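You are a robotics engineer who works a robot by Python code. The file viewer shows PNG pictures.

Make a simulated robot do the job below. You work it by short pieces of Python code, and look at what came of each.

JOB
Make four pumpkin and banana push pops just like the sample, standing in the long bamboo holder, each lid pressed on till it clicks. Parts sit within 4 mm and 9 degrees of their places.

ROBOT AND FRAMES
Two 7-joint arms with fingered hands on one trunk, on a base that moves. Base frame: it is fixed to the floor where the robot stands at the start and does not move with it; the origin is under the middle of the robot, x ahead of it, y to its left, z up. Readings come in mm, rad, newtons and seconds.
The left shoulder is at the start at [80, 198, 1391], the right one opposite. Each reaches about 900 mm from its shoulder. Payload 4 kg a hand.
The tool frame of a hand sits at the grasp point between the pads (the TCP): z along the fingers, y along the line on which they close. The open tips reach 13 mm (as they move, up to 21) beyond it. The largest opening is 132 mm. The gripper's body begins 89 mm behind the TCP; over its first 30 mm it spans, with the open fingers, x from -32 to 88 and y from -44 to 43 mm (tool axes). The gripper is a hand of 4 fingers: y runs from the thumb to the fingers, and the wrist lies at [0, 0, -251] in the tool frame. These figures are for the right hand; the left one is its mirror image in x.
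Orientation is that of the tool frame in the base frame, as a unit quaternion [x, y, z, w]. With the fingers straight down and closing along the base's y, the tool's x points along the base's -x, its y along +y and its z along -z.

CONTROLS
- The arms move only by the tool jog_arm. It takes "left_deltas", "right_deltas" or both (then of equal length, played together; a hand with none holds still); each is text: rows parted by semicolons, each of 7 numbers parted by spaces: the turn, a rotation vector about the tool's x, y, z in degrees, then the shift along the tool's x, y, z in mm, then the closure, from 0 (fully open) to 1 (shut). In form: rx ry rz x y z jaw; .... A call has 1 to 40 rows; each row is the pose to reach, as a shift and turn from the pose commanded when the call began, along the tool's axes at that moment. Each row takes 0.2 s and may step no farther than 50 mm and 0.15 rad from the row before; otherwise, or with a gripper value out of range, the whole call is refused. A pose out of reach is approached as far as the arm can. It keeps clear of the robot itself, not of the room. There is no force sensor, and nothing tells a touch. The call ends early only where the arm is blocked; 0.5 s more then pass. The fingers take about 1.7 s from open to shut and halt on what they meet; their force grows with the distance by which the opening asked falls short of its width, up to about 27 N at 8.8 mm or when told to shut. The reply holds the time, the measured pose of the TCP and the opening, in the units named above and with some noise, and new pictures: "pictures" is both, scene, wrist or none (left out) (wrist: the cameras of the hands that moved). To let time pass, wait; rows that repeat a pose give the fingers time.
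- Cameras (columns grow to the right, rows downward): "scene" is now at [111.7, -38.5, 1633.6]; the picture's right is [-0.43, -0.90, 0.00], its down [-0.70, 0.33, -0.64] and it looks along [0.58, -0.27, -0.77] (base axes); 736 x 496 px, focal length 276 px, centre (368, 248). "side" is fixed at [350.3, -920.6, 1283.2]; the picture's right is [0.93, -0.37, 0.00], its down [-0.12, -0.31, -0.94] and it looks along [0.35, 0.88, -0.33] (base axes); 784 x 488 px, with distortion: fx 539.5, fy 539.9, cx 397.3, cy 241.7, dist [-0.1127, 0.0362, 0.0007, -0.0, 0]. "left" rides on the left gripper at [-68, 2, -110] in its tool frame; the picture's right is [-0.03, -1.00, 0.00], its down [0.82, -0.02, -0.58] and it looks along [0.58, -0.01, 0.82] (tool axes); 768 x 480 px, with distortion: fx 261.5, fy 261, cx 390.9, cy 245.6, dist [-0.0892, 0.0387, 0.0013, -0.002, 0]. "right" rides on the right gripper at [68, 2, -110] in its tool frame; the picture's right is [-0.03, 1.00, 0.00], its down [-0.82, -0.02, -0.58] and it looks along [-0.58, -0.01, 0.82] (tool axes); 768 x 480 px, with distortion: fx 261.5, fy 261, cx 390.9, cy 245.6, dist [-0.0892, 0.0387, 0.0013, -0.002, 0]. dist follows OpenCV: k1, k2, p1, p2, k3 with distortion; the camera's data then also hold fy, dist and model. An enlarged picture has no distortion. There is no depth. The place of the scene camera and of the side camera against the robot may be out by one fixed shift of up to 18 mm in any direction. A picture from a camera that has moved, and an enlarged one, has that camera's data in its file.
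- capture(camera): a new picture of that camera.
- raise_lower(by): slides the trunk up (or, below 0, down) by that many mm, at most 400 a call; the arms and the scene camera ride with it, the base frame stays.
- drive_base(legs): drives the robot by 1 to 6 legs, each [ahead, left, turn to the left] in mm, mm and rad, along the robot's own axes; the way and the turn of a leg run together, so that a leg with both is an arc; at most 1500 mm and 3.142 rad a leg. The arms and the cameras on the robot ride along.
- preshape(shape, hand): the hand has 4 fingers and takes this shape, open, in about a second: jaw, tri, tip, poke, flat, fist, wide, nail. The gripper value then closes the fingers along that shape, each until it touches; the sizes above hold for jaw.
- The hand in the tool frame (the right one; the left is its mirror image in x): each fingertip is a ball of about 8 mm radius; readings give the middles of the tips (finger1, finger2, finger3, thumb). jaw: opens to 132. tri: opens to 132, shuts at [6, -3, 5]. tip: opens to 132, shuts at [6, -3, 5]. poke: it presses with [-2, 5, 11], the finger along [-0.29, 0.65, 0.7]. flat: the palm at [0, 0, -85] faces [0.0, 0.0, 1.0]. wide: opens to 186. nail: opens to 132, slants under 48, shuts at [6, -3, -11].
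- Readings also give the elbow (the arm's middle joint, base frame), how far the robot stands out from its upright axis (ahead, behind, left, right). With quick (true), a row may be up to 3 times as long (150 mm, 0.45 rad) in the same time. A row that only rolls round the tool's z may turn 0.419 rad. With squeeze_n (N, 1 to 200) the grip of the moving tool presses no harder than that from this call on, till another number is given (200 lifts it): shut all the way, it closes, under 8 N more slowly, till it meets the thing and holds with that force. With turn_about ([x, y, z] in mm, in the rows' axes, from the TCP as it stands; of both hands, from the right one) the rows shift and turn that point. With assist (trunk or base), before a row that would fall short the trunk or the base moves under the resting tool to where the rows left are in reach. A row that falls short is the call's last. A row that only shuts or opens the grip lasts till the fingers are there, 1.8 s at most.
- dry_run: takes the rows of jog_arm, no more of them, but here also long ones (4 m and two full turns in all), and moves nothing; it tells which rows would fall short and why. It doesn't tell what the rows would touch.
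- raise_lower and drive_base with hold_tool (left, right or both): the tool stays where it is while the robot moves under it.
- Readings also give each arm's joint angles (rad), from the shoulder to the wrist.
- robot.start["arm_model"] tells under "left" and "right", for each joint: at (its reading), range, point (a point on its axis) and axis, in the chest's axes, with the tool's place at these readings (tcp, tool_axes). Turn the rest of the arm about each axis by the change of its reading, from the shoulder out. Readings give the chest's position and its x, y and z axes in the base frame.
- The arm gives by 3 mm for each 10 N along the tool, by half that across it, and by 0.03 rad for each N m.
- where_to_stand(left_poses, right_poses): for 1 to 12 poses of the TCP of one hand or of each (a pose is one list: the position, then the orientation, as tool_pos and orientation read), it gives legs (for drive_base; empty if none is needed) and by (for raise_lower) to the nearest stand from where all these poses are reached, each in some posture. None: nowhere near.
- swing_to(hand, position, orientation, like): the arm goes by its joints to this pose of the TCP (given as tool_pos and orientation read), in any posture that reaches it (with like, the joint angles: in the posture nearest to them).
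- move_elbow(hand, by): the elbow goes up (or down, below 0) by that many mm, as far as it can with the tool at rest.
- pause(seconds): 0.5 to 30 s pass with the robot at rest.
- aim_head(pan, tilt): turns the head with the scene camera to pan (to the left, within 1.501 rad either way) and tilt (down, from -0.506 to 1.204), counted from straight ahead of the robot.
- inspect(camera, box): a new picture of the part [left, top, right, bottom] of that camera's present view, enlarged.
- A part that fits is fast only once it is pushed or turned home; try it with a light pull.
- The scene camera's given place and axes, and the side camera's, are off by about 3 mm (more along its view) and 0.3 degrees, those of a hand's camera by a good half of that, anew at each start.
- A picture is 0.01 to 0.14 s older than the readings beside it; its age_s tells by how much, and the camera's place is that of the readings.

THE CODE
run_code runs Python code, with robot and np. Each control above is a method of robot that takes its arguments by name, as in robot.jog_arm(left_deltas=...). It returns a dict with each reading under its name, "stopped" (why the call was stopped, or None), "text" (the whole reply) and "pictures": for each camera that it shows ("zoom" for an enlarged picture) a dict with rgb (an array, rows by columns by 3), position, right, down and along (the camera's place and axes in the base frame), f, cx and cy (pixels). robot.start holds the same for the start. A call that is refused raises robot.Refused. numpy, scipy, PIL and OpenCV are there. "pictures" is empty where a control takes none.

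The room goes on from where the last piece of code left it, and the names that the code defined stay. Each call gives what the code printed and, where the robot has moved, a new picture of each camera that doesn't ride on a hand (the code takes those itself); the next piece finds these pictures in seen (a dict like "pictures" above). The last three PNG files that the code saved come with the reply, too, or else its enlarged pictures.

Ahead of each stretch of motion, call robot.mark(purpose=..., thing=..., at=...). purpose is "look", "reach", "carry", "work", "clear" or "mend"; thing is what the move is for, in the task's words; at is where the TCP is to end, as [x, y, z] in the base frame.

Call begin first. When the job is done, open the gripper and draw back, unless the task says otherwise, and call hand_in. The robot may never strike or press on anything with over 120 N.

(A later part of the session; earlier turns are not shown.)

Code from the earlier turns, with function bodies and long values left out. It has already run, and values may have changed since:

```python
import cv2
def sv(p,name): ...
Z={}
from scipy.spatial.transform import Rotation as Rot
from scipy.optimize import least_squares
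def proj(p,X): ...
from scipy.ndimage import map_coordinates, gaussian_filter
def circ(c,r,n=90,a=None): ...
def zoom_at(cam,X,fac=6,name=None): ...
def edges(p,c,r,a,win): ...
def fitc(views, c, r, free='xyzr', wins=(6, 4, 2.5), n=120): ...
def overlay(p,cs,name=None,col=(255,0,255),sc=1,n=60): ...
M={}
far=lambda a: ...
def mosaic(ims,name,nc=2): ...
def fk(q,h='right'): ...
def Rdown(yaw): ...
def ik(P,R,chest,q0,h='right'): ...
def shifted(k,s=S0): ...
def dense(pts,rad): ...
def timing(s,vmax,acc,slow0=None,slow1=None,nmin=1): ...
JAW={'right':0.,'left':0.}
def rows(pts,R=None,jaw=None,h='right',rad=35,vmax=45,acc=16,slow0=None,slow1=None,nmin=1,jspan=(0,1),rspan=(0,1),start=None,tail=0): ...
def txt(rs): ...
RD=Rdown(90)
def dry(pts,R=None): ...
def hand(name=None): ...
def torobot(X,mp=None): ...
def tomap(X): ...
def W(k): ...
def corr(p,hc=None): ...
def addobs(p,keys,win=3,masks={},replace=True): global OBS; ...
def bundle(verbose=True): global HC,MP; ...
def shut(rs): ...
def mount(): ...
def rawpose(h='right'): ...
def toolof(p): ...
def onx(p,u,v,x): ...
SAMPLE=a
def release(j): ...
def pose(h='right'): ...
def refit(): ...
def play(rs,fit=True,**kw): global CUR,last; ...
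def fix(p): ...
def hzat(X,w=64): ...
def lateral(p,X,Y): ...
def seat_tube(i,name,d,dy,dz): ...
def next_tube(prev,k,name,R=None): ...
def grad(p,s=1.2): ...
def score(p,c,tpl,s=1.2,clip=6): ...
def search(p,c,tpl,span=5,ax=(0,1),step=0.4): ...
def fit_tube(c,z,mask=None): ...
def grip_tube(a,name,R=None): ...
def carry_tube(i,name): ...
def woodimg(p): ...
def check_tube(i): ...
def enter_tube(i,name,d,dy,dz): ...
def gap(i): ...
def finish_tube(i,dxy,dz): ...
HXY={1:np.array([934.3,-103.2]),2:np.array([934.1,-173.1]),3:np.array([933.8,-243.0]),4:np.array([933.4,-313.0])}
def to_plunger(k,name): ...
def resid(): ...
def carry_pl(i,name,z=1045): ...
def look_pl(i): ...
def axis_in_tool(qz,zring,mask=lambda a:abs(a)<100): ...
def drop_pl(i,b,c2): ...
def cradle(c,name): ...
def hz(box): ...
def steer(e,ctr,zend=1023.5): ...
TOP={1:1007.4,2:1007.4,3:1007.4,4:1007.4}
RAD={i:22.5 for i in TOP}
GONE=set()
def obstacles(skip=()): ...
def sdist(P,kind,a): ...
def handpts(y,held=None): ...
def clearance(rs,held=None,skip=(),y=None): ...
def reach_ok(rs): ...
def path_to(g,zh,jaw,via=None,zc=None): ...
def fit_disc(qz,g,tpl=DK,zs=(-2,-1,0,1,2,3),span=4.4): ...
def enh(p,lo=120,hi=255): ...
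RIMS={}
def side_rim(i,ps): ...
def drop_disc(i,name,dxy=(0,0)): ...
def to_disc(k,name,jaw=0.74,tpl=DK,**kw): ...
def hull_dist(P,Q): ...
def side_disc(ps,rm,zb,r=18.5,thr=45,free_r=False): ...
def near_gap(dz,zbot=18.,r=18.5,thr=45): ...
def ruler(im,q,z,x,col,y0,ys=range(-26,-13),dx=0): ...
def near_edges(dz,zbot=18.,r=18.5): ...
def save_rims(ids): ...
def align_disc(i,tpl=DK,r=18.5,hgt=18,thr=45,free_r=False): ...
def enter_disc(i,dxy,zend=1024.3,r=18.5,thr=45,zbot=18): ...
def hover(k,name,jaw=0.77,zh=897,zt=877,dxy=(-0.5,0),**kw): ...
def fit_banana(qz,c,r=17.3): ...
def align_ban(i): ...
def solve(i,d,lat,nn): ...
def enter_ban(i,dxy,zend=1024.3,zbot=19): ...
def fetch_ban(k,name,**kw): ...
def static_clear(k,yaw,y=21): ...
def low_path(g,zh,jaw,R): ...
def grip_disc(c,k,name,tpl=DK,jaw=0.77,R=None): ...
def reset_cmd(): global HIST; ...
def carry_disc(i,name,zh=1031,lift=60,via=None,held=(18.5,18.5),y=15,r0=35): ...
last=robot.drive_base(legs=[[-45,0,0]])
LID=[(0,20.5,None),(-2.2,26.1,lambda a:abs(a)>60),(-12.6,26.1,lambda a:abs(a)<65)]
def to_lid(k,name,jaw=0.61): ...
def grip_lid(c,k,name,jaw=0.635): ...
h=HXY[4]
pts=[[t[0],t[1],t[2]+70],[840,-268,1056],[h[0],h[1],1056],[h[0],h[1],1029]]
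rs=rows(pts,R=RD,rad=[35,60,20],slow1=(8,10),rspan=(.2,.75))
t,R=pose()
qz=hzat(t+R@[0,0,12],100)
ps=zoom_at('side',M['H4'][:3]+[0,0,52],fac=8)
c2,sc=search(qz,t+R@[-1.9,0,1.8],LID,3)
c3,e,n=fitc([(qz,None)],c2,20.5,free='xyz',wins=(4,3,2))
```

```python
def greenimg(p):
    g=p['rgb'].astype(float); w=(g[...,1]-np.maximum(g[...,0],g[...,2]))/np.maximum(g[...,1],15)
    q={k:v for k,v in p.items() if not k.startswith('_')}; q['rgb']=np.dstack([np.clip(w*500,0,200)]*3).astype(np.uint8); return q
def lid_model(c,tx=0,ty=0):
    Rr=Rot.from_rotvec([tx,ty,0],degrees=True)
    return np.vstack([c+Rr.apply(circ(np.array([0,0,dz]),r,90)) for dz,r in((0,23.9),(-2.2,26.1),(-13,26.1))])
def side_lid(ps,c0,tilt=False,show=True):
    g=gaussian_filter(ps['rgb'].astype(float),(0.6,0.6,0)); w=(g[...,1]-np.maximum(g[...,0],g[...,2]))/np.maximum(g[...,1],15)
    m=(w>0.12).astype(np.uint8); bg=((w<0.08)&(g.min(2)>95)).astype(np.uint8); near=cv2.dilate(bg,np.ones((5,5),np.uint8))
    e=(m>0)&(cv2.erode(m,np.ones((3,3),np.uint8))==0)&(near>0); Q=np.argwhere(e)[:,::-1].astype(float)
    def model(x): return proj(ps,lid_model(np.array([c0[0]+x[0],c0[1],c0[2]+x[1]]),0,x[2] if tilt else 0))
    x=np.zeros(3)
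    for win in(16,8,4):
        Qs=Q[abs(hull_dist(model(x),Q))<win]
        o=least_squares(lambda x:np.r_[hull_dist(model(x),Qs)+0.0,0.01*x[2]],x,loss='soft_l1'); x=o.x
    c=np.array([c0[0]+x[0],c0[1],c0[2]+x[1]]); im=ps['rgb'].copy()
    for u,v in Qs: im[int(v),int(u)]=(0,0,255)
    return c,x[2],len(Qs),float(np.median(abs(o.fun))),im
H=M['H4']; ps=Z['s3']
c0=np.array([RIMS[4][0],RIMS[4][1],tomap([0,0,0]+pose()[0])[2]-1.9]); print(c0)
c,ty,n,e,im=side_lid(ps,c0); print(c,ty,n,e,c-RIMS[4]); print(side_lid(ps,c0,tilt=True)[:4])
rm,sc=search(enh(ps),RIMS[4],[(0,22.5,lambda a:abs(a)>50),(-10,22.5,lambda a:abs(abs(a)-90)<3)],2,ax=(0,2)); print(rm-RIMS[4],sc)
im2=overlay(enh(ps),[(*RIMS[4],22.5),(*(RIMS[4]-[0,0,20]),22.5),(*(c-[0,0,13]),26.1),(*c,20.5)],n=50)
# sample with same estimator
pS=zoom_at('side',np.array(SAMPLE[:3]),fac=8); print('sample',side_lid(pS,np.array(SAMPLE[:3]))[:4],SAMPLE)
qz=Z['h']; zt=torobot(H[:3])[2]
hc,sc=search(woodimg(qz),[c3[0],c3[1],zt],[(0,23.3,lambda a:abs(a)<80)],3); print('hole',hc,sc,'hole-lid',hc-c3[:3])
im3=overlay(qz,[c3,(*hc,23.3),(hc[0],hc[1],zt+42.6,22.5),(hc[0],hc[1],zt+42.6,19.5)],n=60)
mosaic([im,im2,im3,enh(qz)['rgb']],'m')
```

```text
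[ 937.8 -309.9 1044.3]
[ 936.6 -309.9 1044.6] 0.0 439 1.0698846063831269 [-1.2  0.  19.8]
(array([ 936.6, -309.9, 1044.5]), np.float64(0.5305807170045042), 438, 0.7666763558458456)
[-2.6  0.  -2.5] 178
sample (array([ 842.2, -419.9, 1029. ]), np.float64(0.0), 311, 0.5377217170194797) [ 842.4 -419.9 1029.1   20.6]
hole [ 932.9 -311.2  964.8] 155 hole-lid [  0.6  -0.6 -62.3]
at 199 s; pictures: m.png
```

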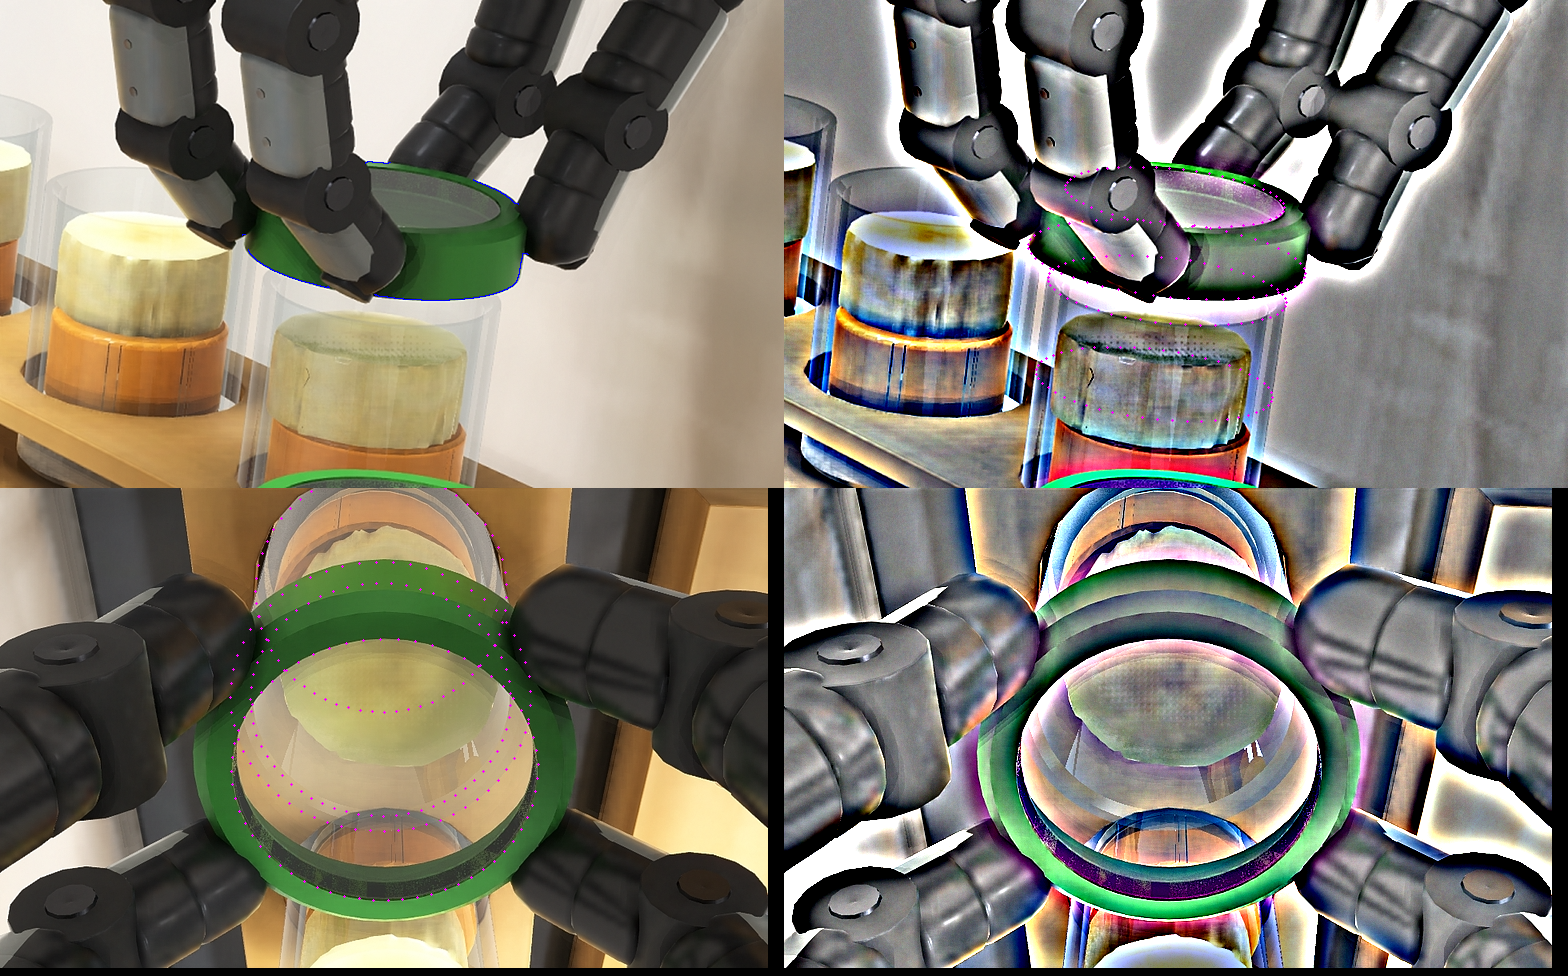

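```python
def rim_thru(qz,c3,z):
    out=[]
    for tpl in ([(0,19.5,lambda a:abs(a)>112)],[(0,22.5,lambda a:abs(a)>128)],[(0,19.5,lambda a:abs(a)>112),(0,22.5,lambda a:abs(a)>128)]):
        out.append(search(enh(qz),[c3[0],c3[1],z],tpl,2.4))
    return out
for o in rim_thru(qz,c3,1007.4): print(o[0]-c3[:3],o[1])
q2=hzat(np.array([c3[0],c3[1]+10,1010]),64)
for o in rim_thru(q2,c3,1007.4): print(o[0]-c3[:3],o[1])
r_=o[0]
print(lateral(ps,c,RIMS[4]))
mosaic([overlay(enh(q2),[(*r_,19.5),(*r_,22.5)],n=40),enh(q2)['rgb']],'m')
```

```text
[  0.6  -1.8 -19.8] 201
[  0.8  -0.7 -19.8] 152
[  0.6  -1.8 -19.8] 284
[  0.5  -1.8 -19.8] 185
[  0.7  -0.7 -19.8] 151
[  0.4  -1.7 -19.8] 244
(array([ 0.7, -0.7]), -0.8736182735513038)
at 199 s; pictures: m.png
```

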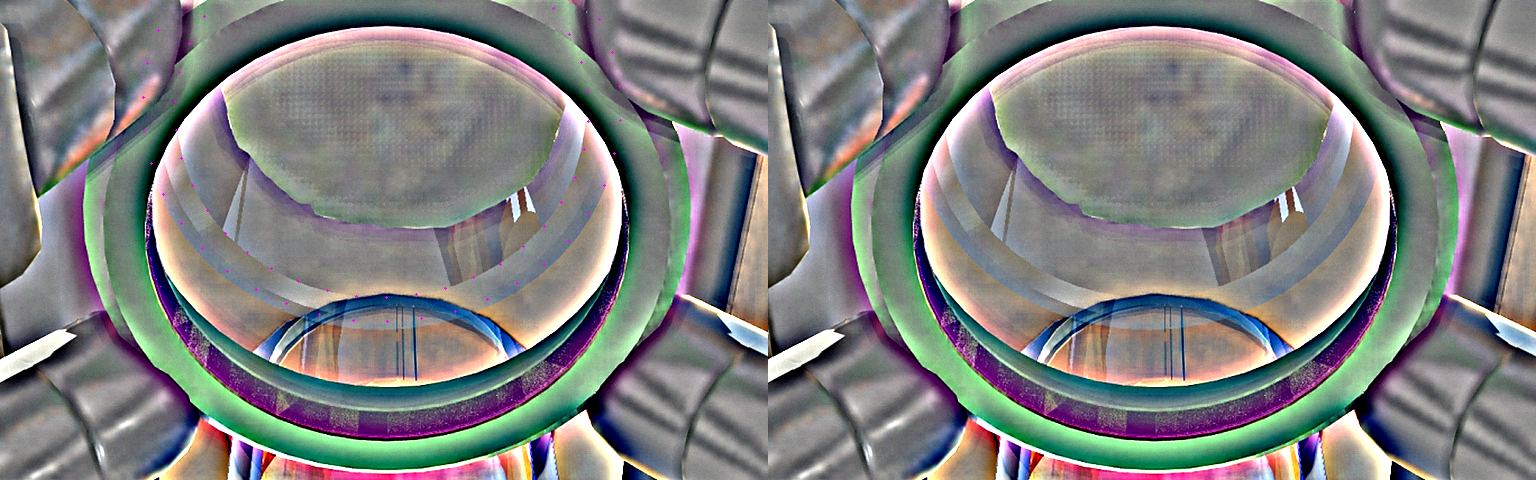

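```python
t,R=pose(); e=np.array([0.7,-0.6]); g=np.array([t[0]+e[0]-0.2,t[1]+e[1]+0.2,1010.5]); HXY[4]=g[:2].copy()
def vrows(zs,xy=None,jaw=None):
    t,R=pose(); xy=t[:2] if xy is None else xy
    return [[0,0,0,*(R.T@(np.array([xy[0],xy[1],z])-t)),JAW['right'] if jaw is None else jaw] for z in zs]
rs=vrows([1026,1022.5,1019.5,1016.5,1013.5,1010.5],xy=g[:2])
robot.mark(purpose='work',thing='press the lid on the fourth tube',at=g.tolist())
play(rs,fit=False,squeeze_n=22)
def check(i,name='m'):
    t,R=pose(); H=M['H%d'%i]
    ps=zoom_at('side',H[:3]+[0,0,45],fac=8); Z['s3']=ps
    c0=np.array([RIMS[i][0],RIMS[i][1],RIMS[i][2]+6]); best=None
    for dz in(0,4,8):
        o=side_lid(ps,c0+[0,0,dz],tilt=True)
        if best is None or o[2]>best[2]: best=o
    c,ty,n,er,im=best; print('side: lid top over holder %.1f (sample 47.2), over rim %.1f, dx %.1f, tilt %.1f, n %d'%(c[2]-H[2],c[2]-RIMS[i][2],c[0]-RIMS[i][0],ty,n))
    qz=hzat(t+R@[0,0,12],100); c2,sc=search(qz,t+R@[-1.7,0,1.8],LID,3); c3,e,n=fitc([(qz,None)],c2,20.5,free='xyz',wins=(4,3,2)); print('lid in tool',R.T@(c3[:3]-t),sc,e)
    mosaic([im,overlay(qz,[c3],n=30)],name); return c[2]-H[2]
check(4)
```

```text
t 200.6 n 6 cmd [ 932.9 -312.6 1010.5] cam- [ 1.  -1.5  3.4] raw- [ 0.8 -0.8  4. ] tilt [0.07, -0.26, 0.07] open 34.1 q6 2.068 
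side: lid top over holder 47.8 (sample 47.2), over rim 4.9, dx 0.4, tilt 0.7, n 297
lid in tool [-1.8 -0.3  1.4] 956 0.25
at 201 s; pictures: scene, side, m.png
```

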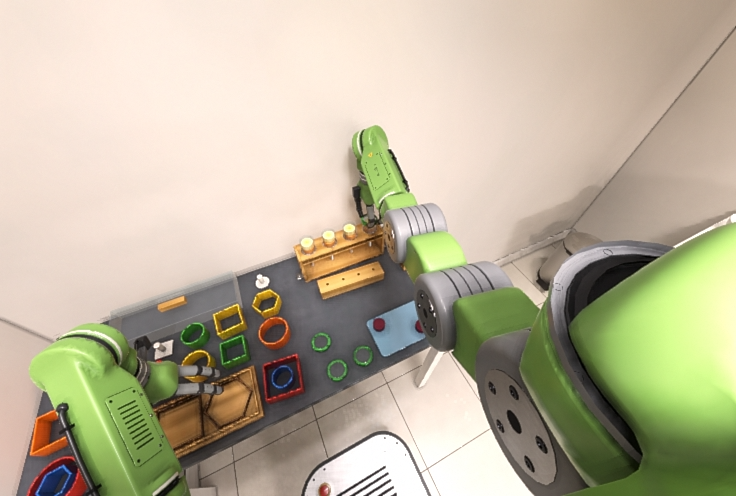

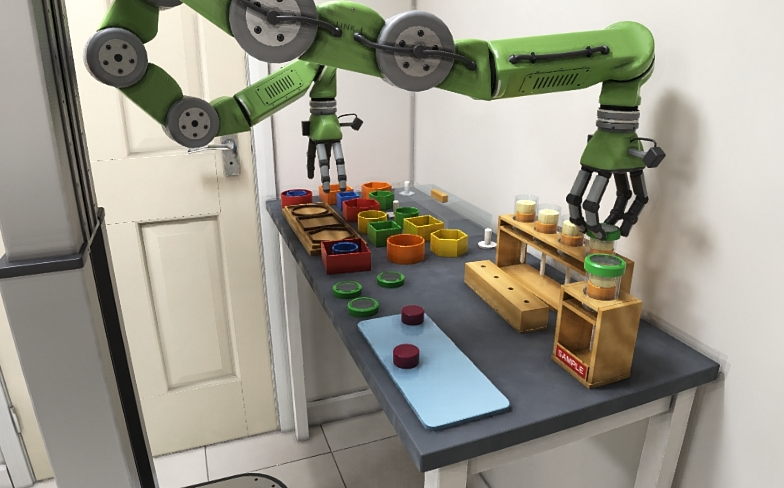

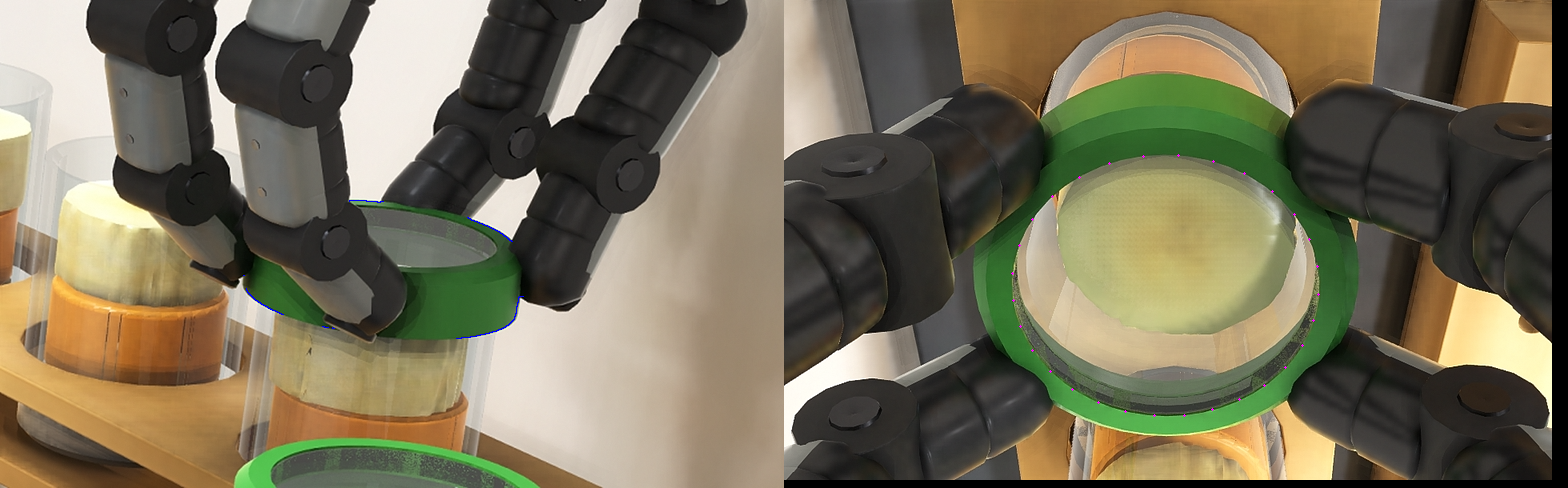

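```python
robot.mark(purpose='work',thing='press the lid on the fourth tube till it clicks',at=[*HXY[4].tolist(),1005.5])
play(vrows([1008,1005.5]),fit=False)
check(4)
```

```text
t 201.5 n 2 cmd [ 932.9 -312.6 1005.5] cam- [0.1 1.1 7.9] raw- [ 1.1 -0.7  8.6] tilt [0.06, -0.5, 0.16] open 34.1 q6 2.049 
side: lid top over holder 47.9 (sample 47.2), over rim 5.0, dx 0.3, tilt 0.7, n 286
lid in tool [-1.9 -0.2  1.1] 944 0.26
at 201 s; pictures: scene, side, m.png
```

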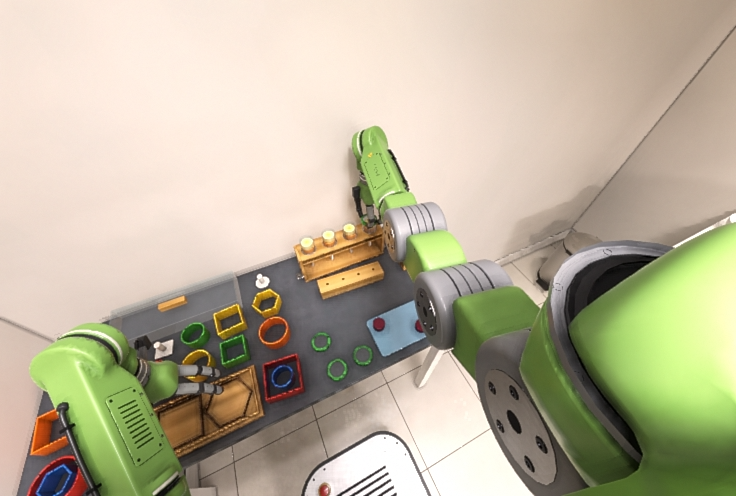

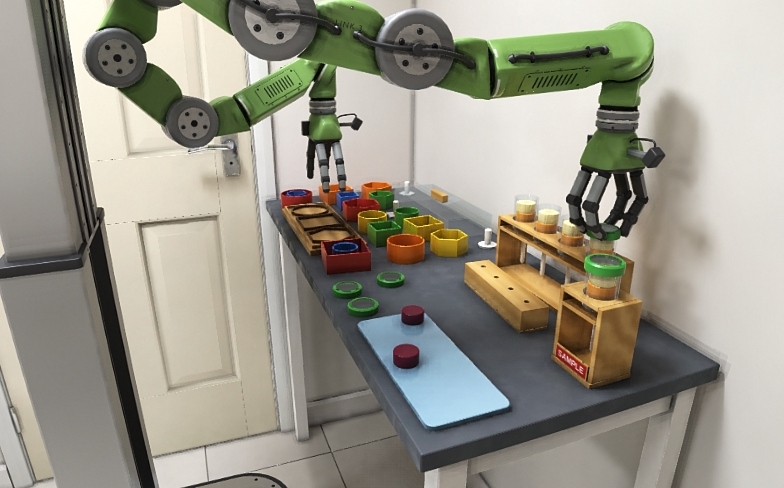

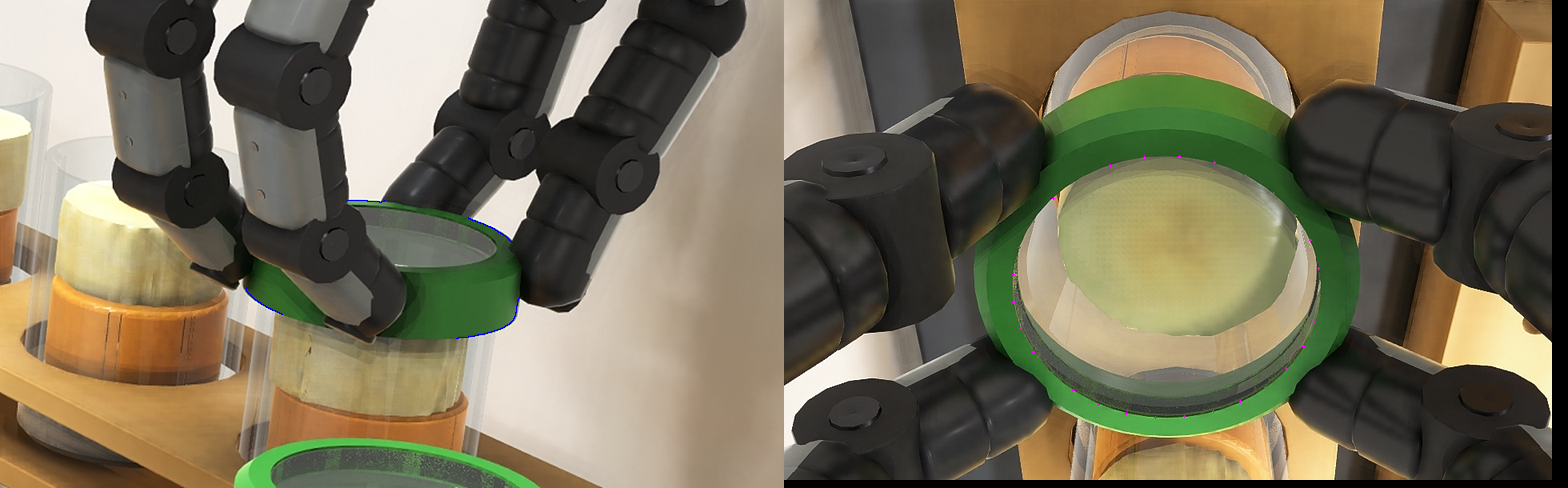

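```python
def tubepic(i):
    return zoom_at('side',M['H%d'%i][:3]+[0,0,20],fac=6)
A=tubepic(4)
robot.mark(purpose='work',thing='light pull on the lid of the fourth tube',at=[*HXY[4].tolist(),1017])
play(vrows([1011,1014.5,1017]),fit=False)
B=tubepic(4)
def shift(A,B,X,w=(40,22)):
    u,v=np.round(proj(A,X)[0]).astype(int); a=A['rgb'][v-w[1]:v+w[1],u-w[0]:u+w[0]]; b=B['rgb'][v-w[1]-30:v+w[1]+12,u-w[0]-10:u+w[0]+10]
    r=cv2.matchTemplate(b,a,cv2.TM_CCOEFF_NORMED); j=np.unravel_index(r.argmax(),r.shape); ppm=np.linalg.norm(proj(A,np.array(X)+[0,0,1])[0]-proj(A,X)[0])
    return round((30-j[0])/ppm,1),round((j[1]-10)/ppm,1),round(float(r.max()),2)
H=M['H4']; print('filling rose by',shift(A,B,H[:3]+[-13,-13,19]))
check(4,'m2'); mosaic([A['rgb'],B['rgb']],'m')
```

```text
t 203.3 n 3 cmd [ 932.9 -312.6 1017. ] cam- [ 1.3 -0.6  0.6] raw- [ 0.3 -0.3 -0. ] tilt [0.08, -0.12, 0.16] open 33.8 q6 2.1 
filling rose by (np.float64(3.6), np.float64(-0.6), 0.97)
side: lid top over holder 51.7 (sample 47.2), over rim 8.8, dx -1.0, tilt 1.0, n 288
lid in tool [-2.  -0.4  2.2] 917 0.28
at 203 s; pictures: scene, side, m2.png, m.png
```

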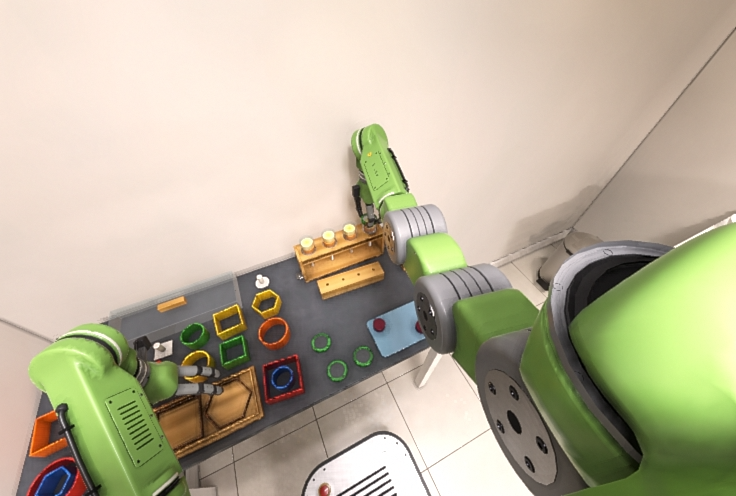

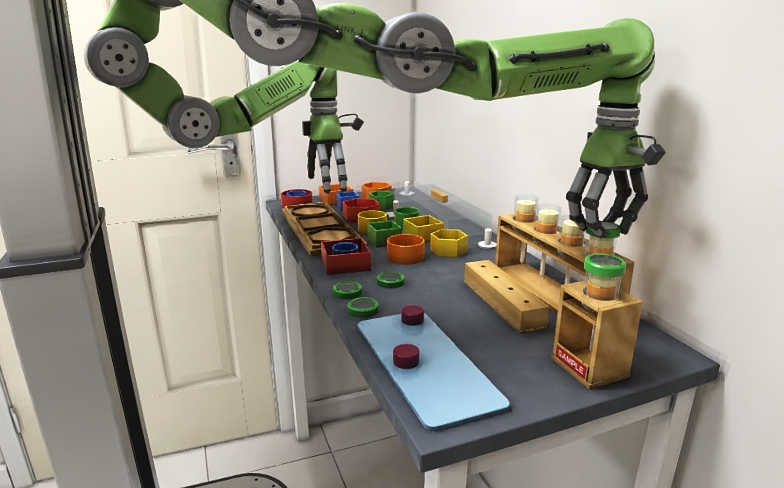

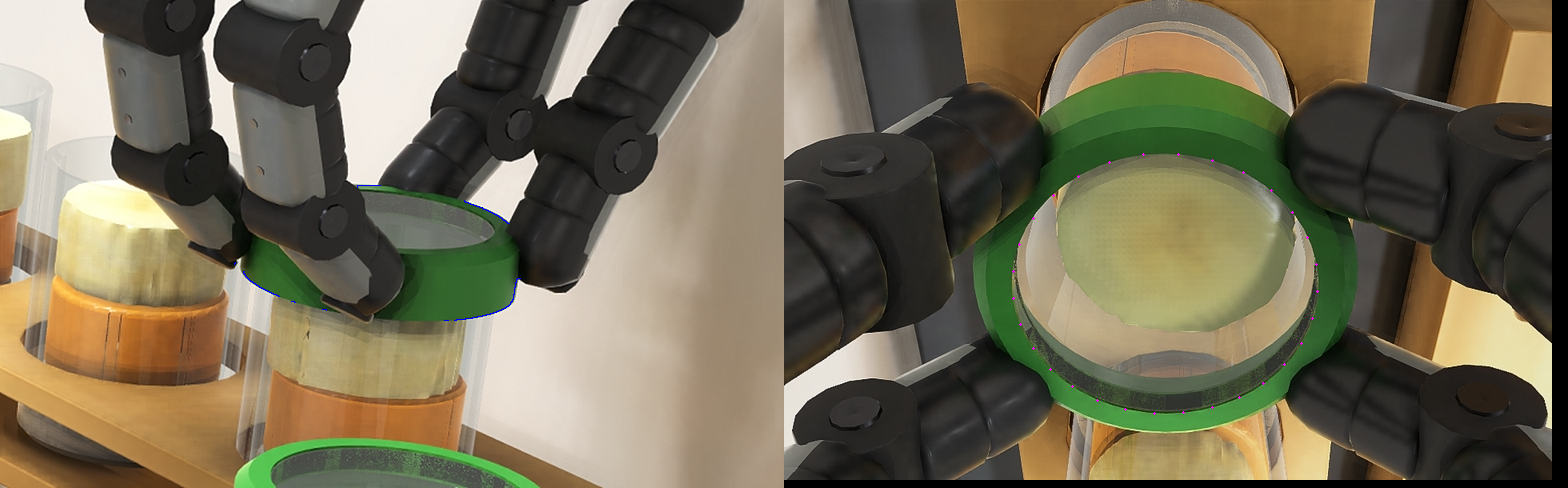

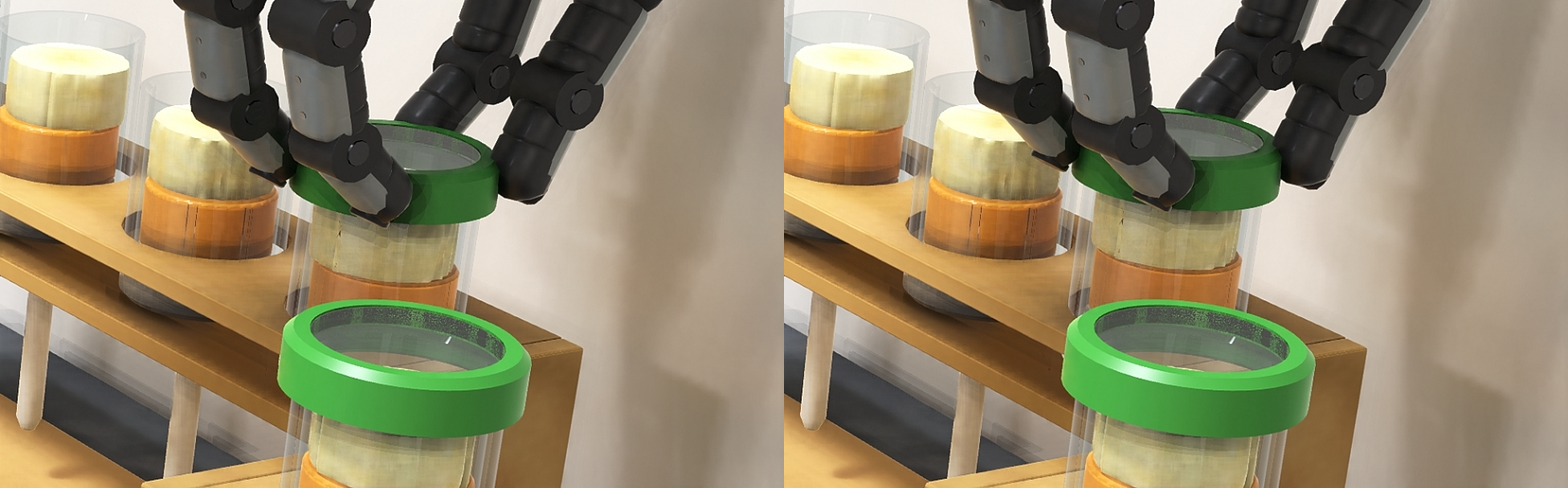

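```python
robot.mark(purpose='carry',thing='fourth push pop back on its seat in the holder',at=[*HXY[4].tolist(),1013])
play(vrows([1014.7,1012.9]),fit=False)
robot.mark(purpose='clear',thing='lid on the fourth tube',at=[*HXY[4].tolist(),1013])
release(0.61); TOP[4]=1012.3; RAD[4]=26.2
C=tubepic(4); print('filling vs pressed state',shift(A,C,M['H4'][:3]+[-13,-13,19])); check(4,'m2')
ims=[]
for k in('L1','L2','L3'):
    p1=zoom_at('side',M[k][:3],fac=8); p2=zoom_at('scene',M[k][:3],fac=8)
    x,e,n=fitc([(p1,None),(p2,None)],M[k][:3],20.5,free='xyz',wins=(4,3)); print(k,M[k],x-M[k],e)
    ims+=[cv2.resize(overlay(p,[(*M[k][:3],20.5)],n=24),None,fx=.6,fy=.6) for p in(p1,p2)]
mosaic(ims,'m')
```

```text
t 204.2 n 2 cmd [ 932.9 -312.6 1012.9] cam- [0.1 0.1 1.1] raw- [0.5 0.4 1.9] tilt [0.15, -0.21, 0.08] open 33.8 q6 2.084 
t 205.7 n 1 cmd [ 932.9 -312.7 1013. ] cam- [-0.4 -0.2  0.1] raw- [ 0.3 -1.2  1.4] tilt [0.16, 0.04, 0.16] open 51.2 q6 2.082 
filling vs pressed state (np.float64(0.0), np.float64(-1.1), 0.93)
side: lid top over holder 48.1 (sample 47.2), over rim 5.2, dx -0.9, tilt 0.8, n 366
lid in tool [-1.4 -0.2  0.8] 1058 0.2
L1 [686.4 -39.8 880.3  20.5] [-0.5 -1.2  0.6  0. ] 0.21
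L2 [596.3 -54.6 880.6  20.5] [-0.3 -1.1  0.5  0. ] 0.25
L3 [ 601.1 -132.   880.3   20.5] [-0.3 -1.   0.5 -0. ] 0.41
at 206 s; pictures: scene, side, m2.png, m.png
```

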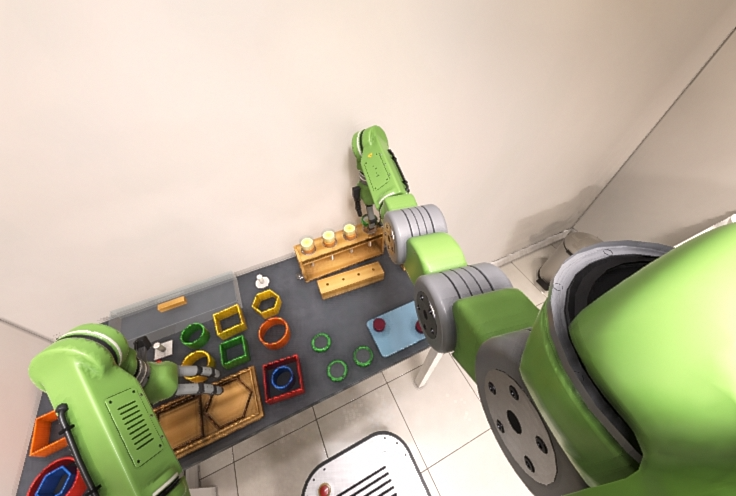

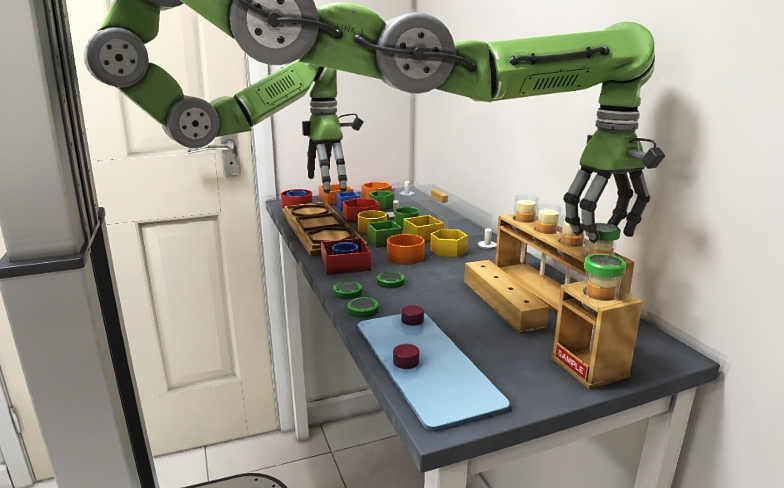

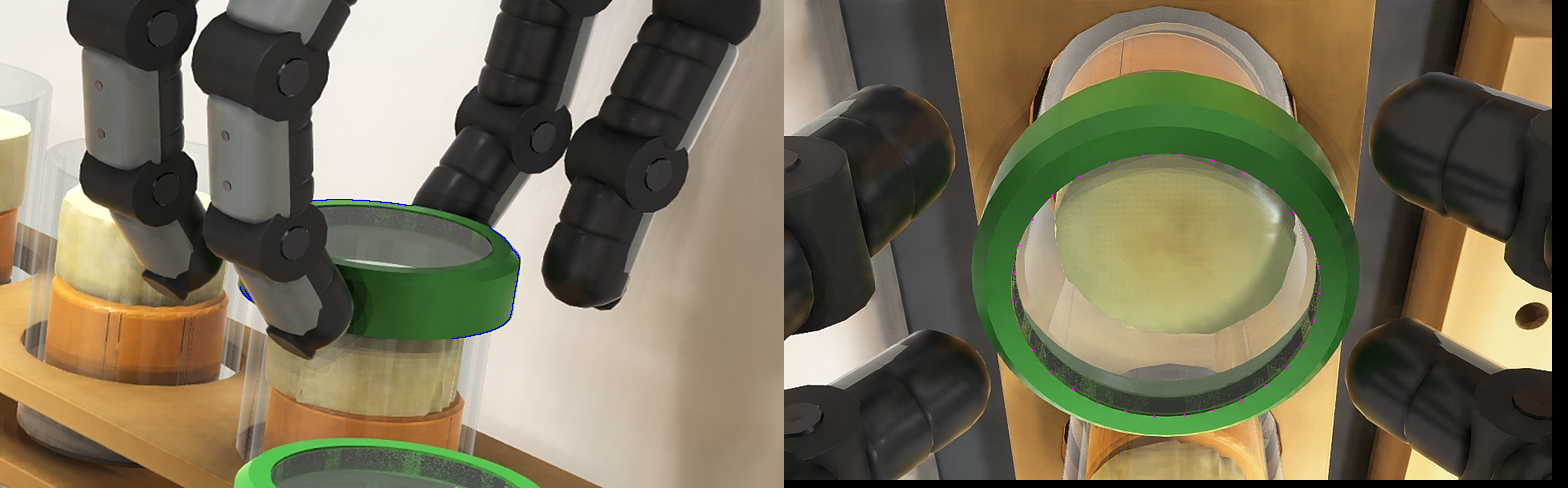

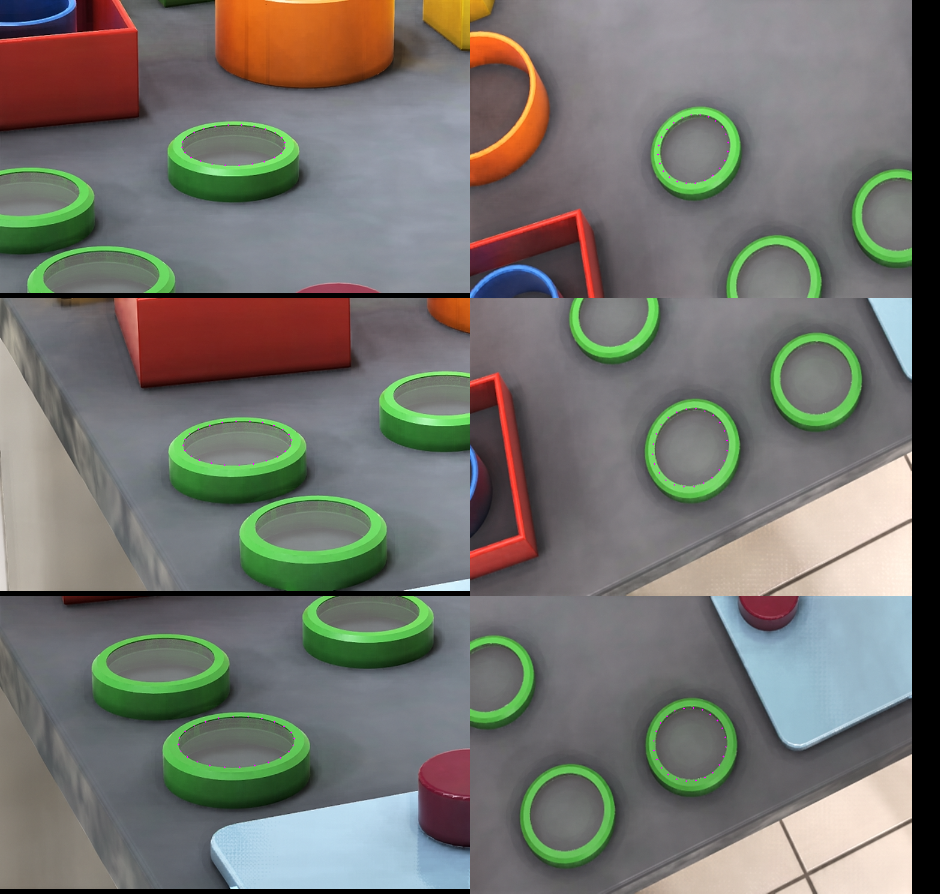

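```python
print(W('L4'),W('L3'))
c,c2,sc=to_lid('L3','lid for the third tube'); print(c,c2,sc)
```

```text
[ 666.8 -135.1  862.3   20.5] [ 599.6 -134.6  862.4   20.5]
clear [('tube4', 3.0), ('L3', 11.2), ('tube3', 20.3), ('wall', 30.9)]
t 209.4 n 13 cmd [ 599.3 -135.4  884.1] cam- [ 1.   0.9 -0.1] raw- [1.5 1.4 0.4] tilt [0.1, 0.04, 0.19] open 50.9 q6 2.283 
disc [ 597.5 -133.8  861.9] [982, 1090, 1089, 1028, 698, 634]
refined [ 597.6 -134.3  862.8   20.5] 0.15 resid [1.2 1.1 0.2]
[ 597.5 -133.8  861.9] [ 597.6 -134.3  862.8] 1090
at 209 s; pictures: scene, side, m3.png
```

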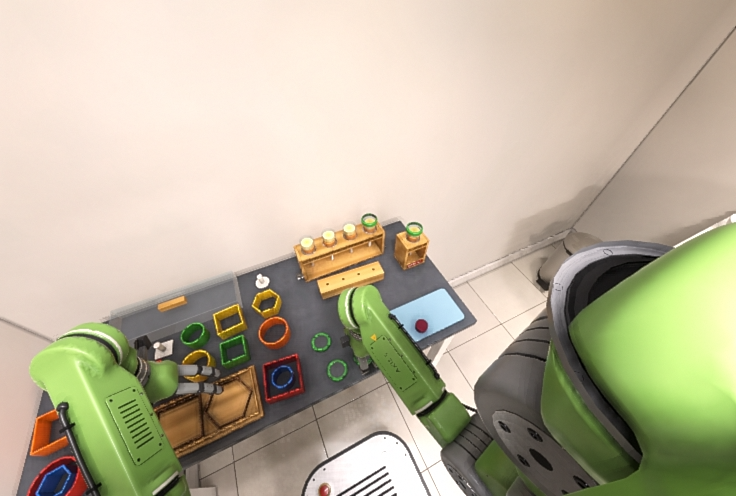

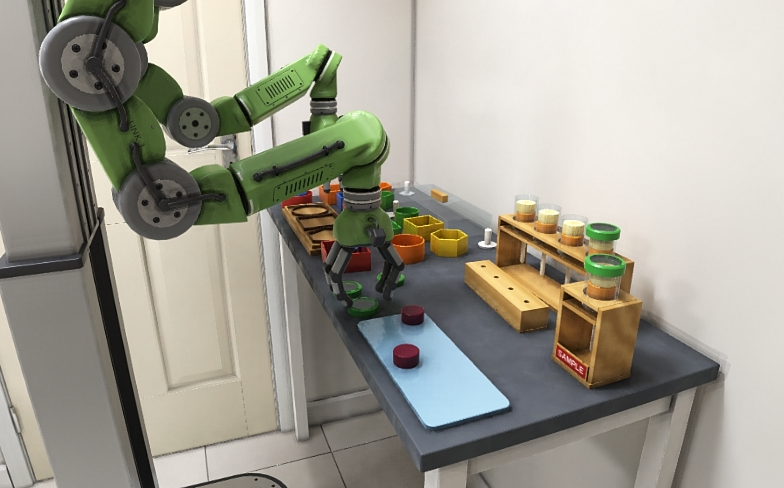

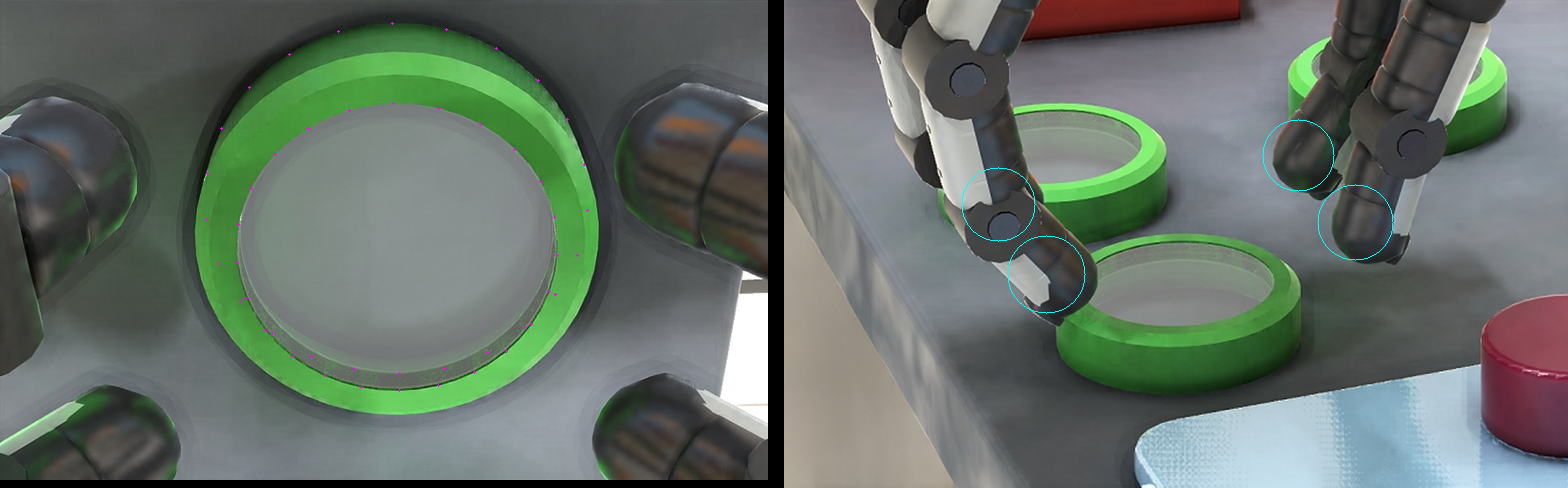

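```python
def carry_lid(i,name,xy,via=None,lift=70):
    HXY[i]=np.array(xy,float); t=pose()[0]; h=HXY[i]; yv=h[1]+(t[1]-h[1])*0.25
    pts=[[t[0],t[1],t[2]+lift]]+([via] if via is not None else [])+[[840,yv,1056],[h[0],h[1],1056],[h[0],h[1],1029]]
    rs=rows(pts,R=RD,rad=[35]+([60] if via is not None else [])+[60,20],slow1=(8,10),rspan=(.2,.75)); cl=clearance(rs,held=(26.2,15),y=27)
    assert reach_ok(rs) and cl>1
    robot.mark(purpose='carry',thing=name,at=[float(h[0]),float(h[1]),1014]); play(rs); assert not last['stopped']
def hover_measure(i):
    t,R=pose(); H=M['H%d'%i]
    qz=hzat(t+R@[0,0,12],100); Z['h']=qz; ps=zoom_at('side',H[:3]+[0,0,52],fac=8); Z['s3']=ps
    c2,sc=search(qz,t+R@[-1.9,0,1.8],LID,3); c3,e,n=fitc([(qz,None)],c2,20.5,free='xyz',wins=(4,3,2)); print('lid',c3,'in tool',R.T@(c3[:3]-t),sc,e)
    c0=np.array([RIMS[i][0],RIMS[i][1],tomap(t)[2]-1.9]); c,ty,n,e,im=side_lid(ps,c0,tilt=True); nn,lat=lateral(ps,c,RIMS[i]); print('side lid-rim',c-RIMS[i],'tilt',round(ty,1),n,e,'lat',nn,round(lat,2))
    zt=torobot(H[:3])[2]; hc,sc=search(woodimg(qz),[c3[0],c3[1],zt],[(0,23.3,lambda a:abs(a)<80)],3); print('hole-lid',hc-c3[:3],sc)
    zr=c3[2]-(c[2]-RIMS[i][2]); os_=rim_thru(qz,c3,zr)
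    for o in os_: print('rim-lid',o[0]-c3[:3],o[1])
    r_=os_[1][0]
    mosaic([im,overlay(enh(ps),[(*RIMS[i],22.5),(*(c-[0,0,13]),26.1)],n=40),overlay(qz,[c3,(*hc,23.3)],n=40),overlay(enh(qz),[(*r_,22.5)],n=40)],'m')
    return c3,c,nn,lat
sc=grip_lid(c2,'L3','lid for the third tube',jaw=0.61)
assert sc>800 and 32<last['right_opening']<35.5
carry_lid(3,'lid for the third tube',(933.6,-242.6))
c3,c,nn,lat=hover_measure(3)
```

```text
clear [('R1', 31.6), ('L2', 32.7), ('L1', 49.9), ('R2', 114.7)]
t 211.5 n 5 cmd [ 598.4 -135.   863.7] cam- [1.8 0.7 0.5] raw- [3.4 1.3 0.9] tilt [0.06, -0.09, 0.19] open 35.2 q6 2.194 
[[17.3, 27.7, 4.8], [-18.2, 27.5, 4.3], [-17.6, -26.2, 5.9], [20.0, -24.7, 5.5]]
lid in tool [-1.2  1.   1.9] 828 0.19
clear [('tube3', 7.0), ('tube4', 16.2), ('tube2', 24.7), ('L2', 25.7)]
t 214.8 n 14 cmd [ 933.6 -242.8 1028.9] cam- [ 0.1 -1.  -1.1] raw- [ 0.  -1.4 -0.6] tilt [-0.19, -0.02, -0.24] open 32.7 q6 2.178 
lid [ 933.  -241.6 1026.5   20.5] in tool [-1.2  0.5  2.4] 920 0.49
side lid-rim [-0.9  0.  17.9] tilt 3.3 500 0.9580987380771546 lat [ 0.8 -0.7] -0.69
hole-lid [  0.3   0.9 -61.6] 176
rim-lid [  0.2  -1.  -17.9] 197
rim-lid [  0.3   0.4 -17.9] 150
rim-lid [  0.2  -0.7 -17.9] 282
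at 215 s; pictures: scene, side, m2.png, m.png
```

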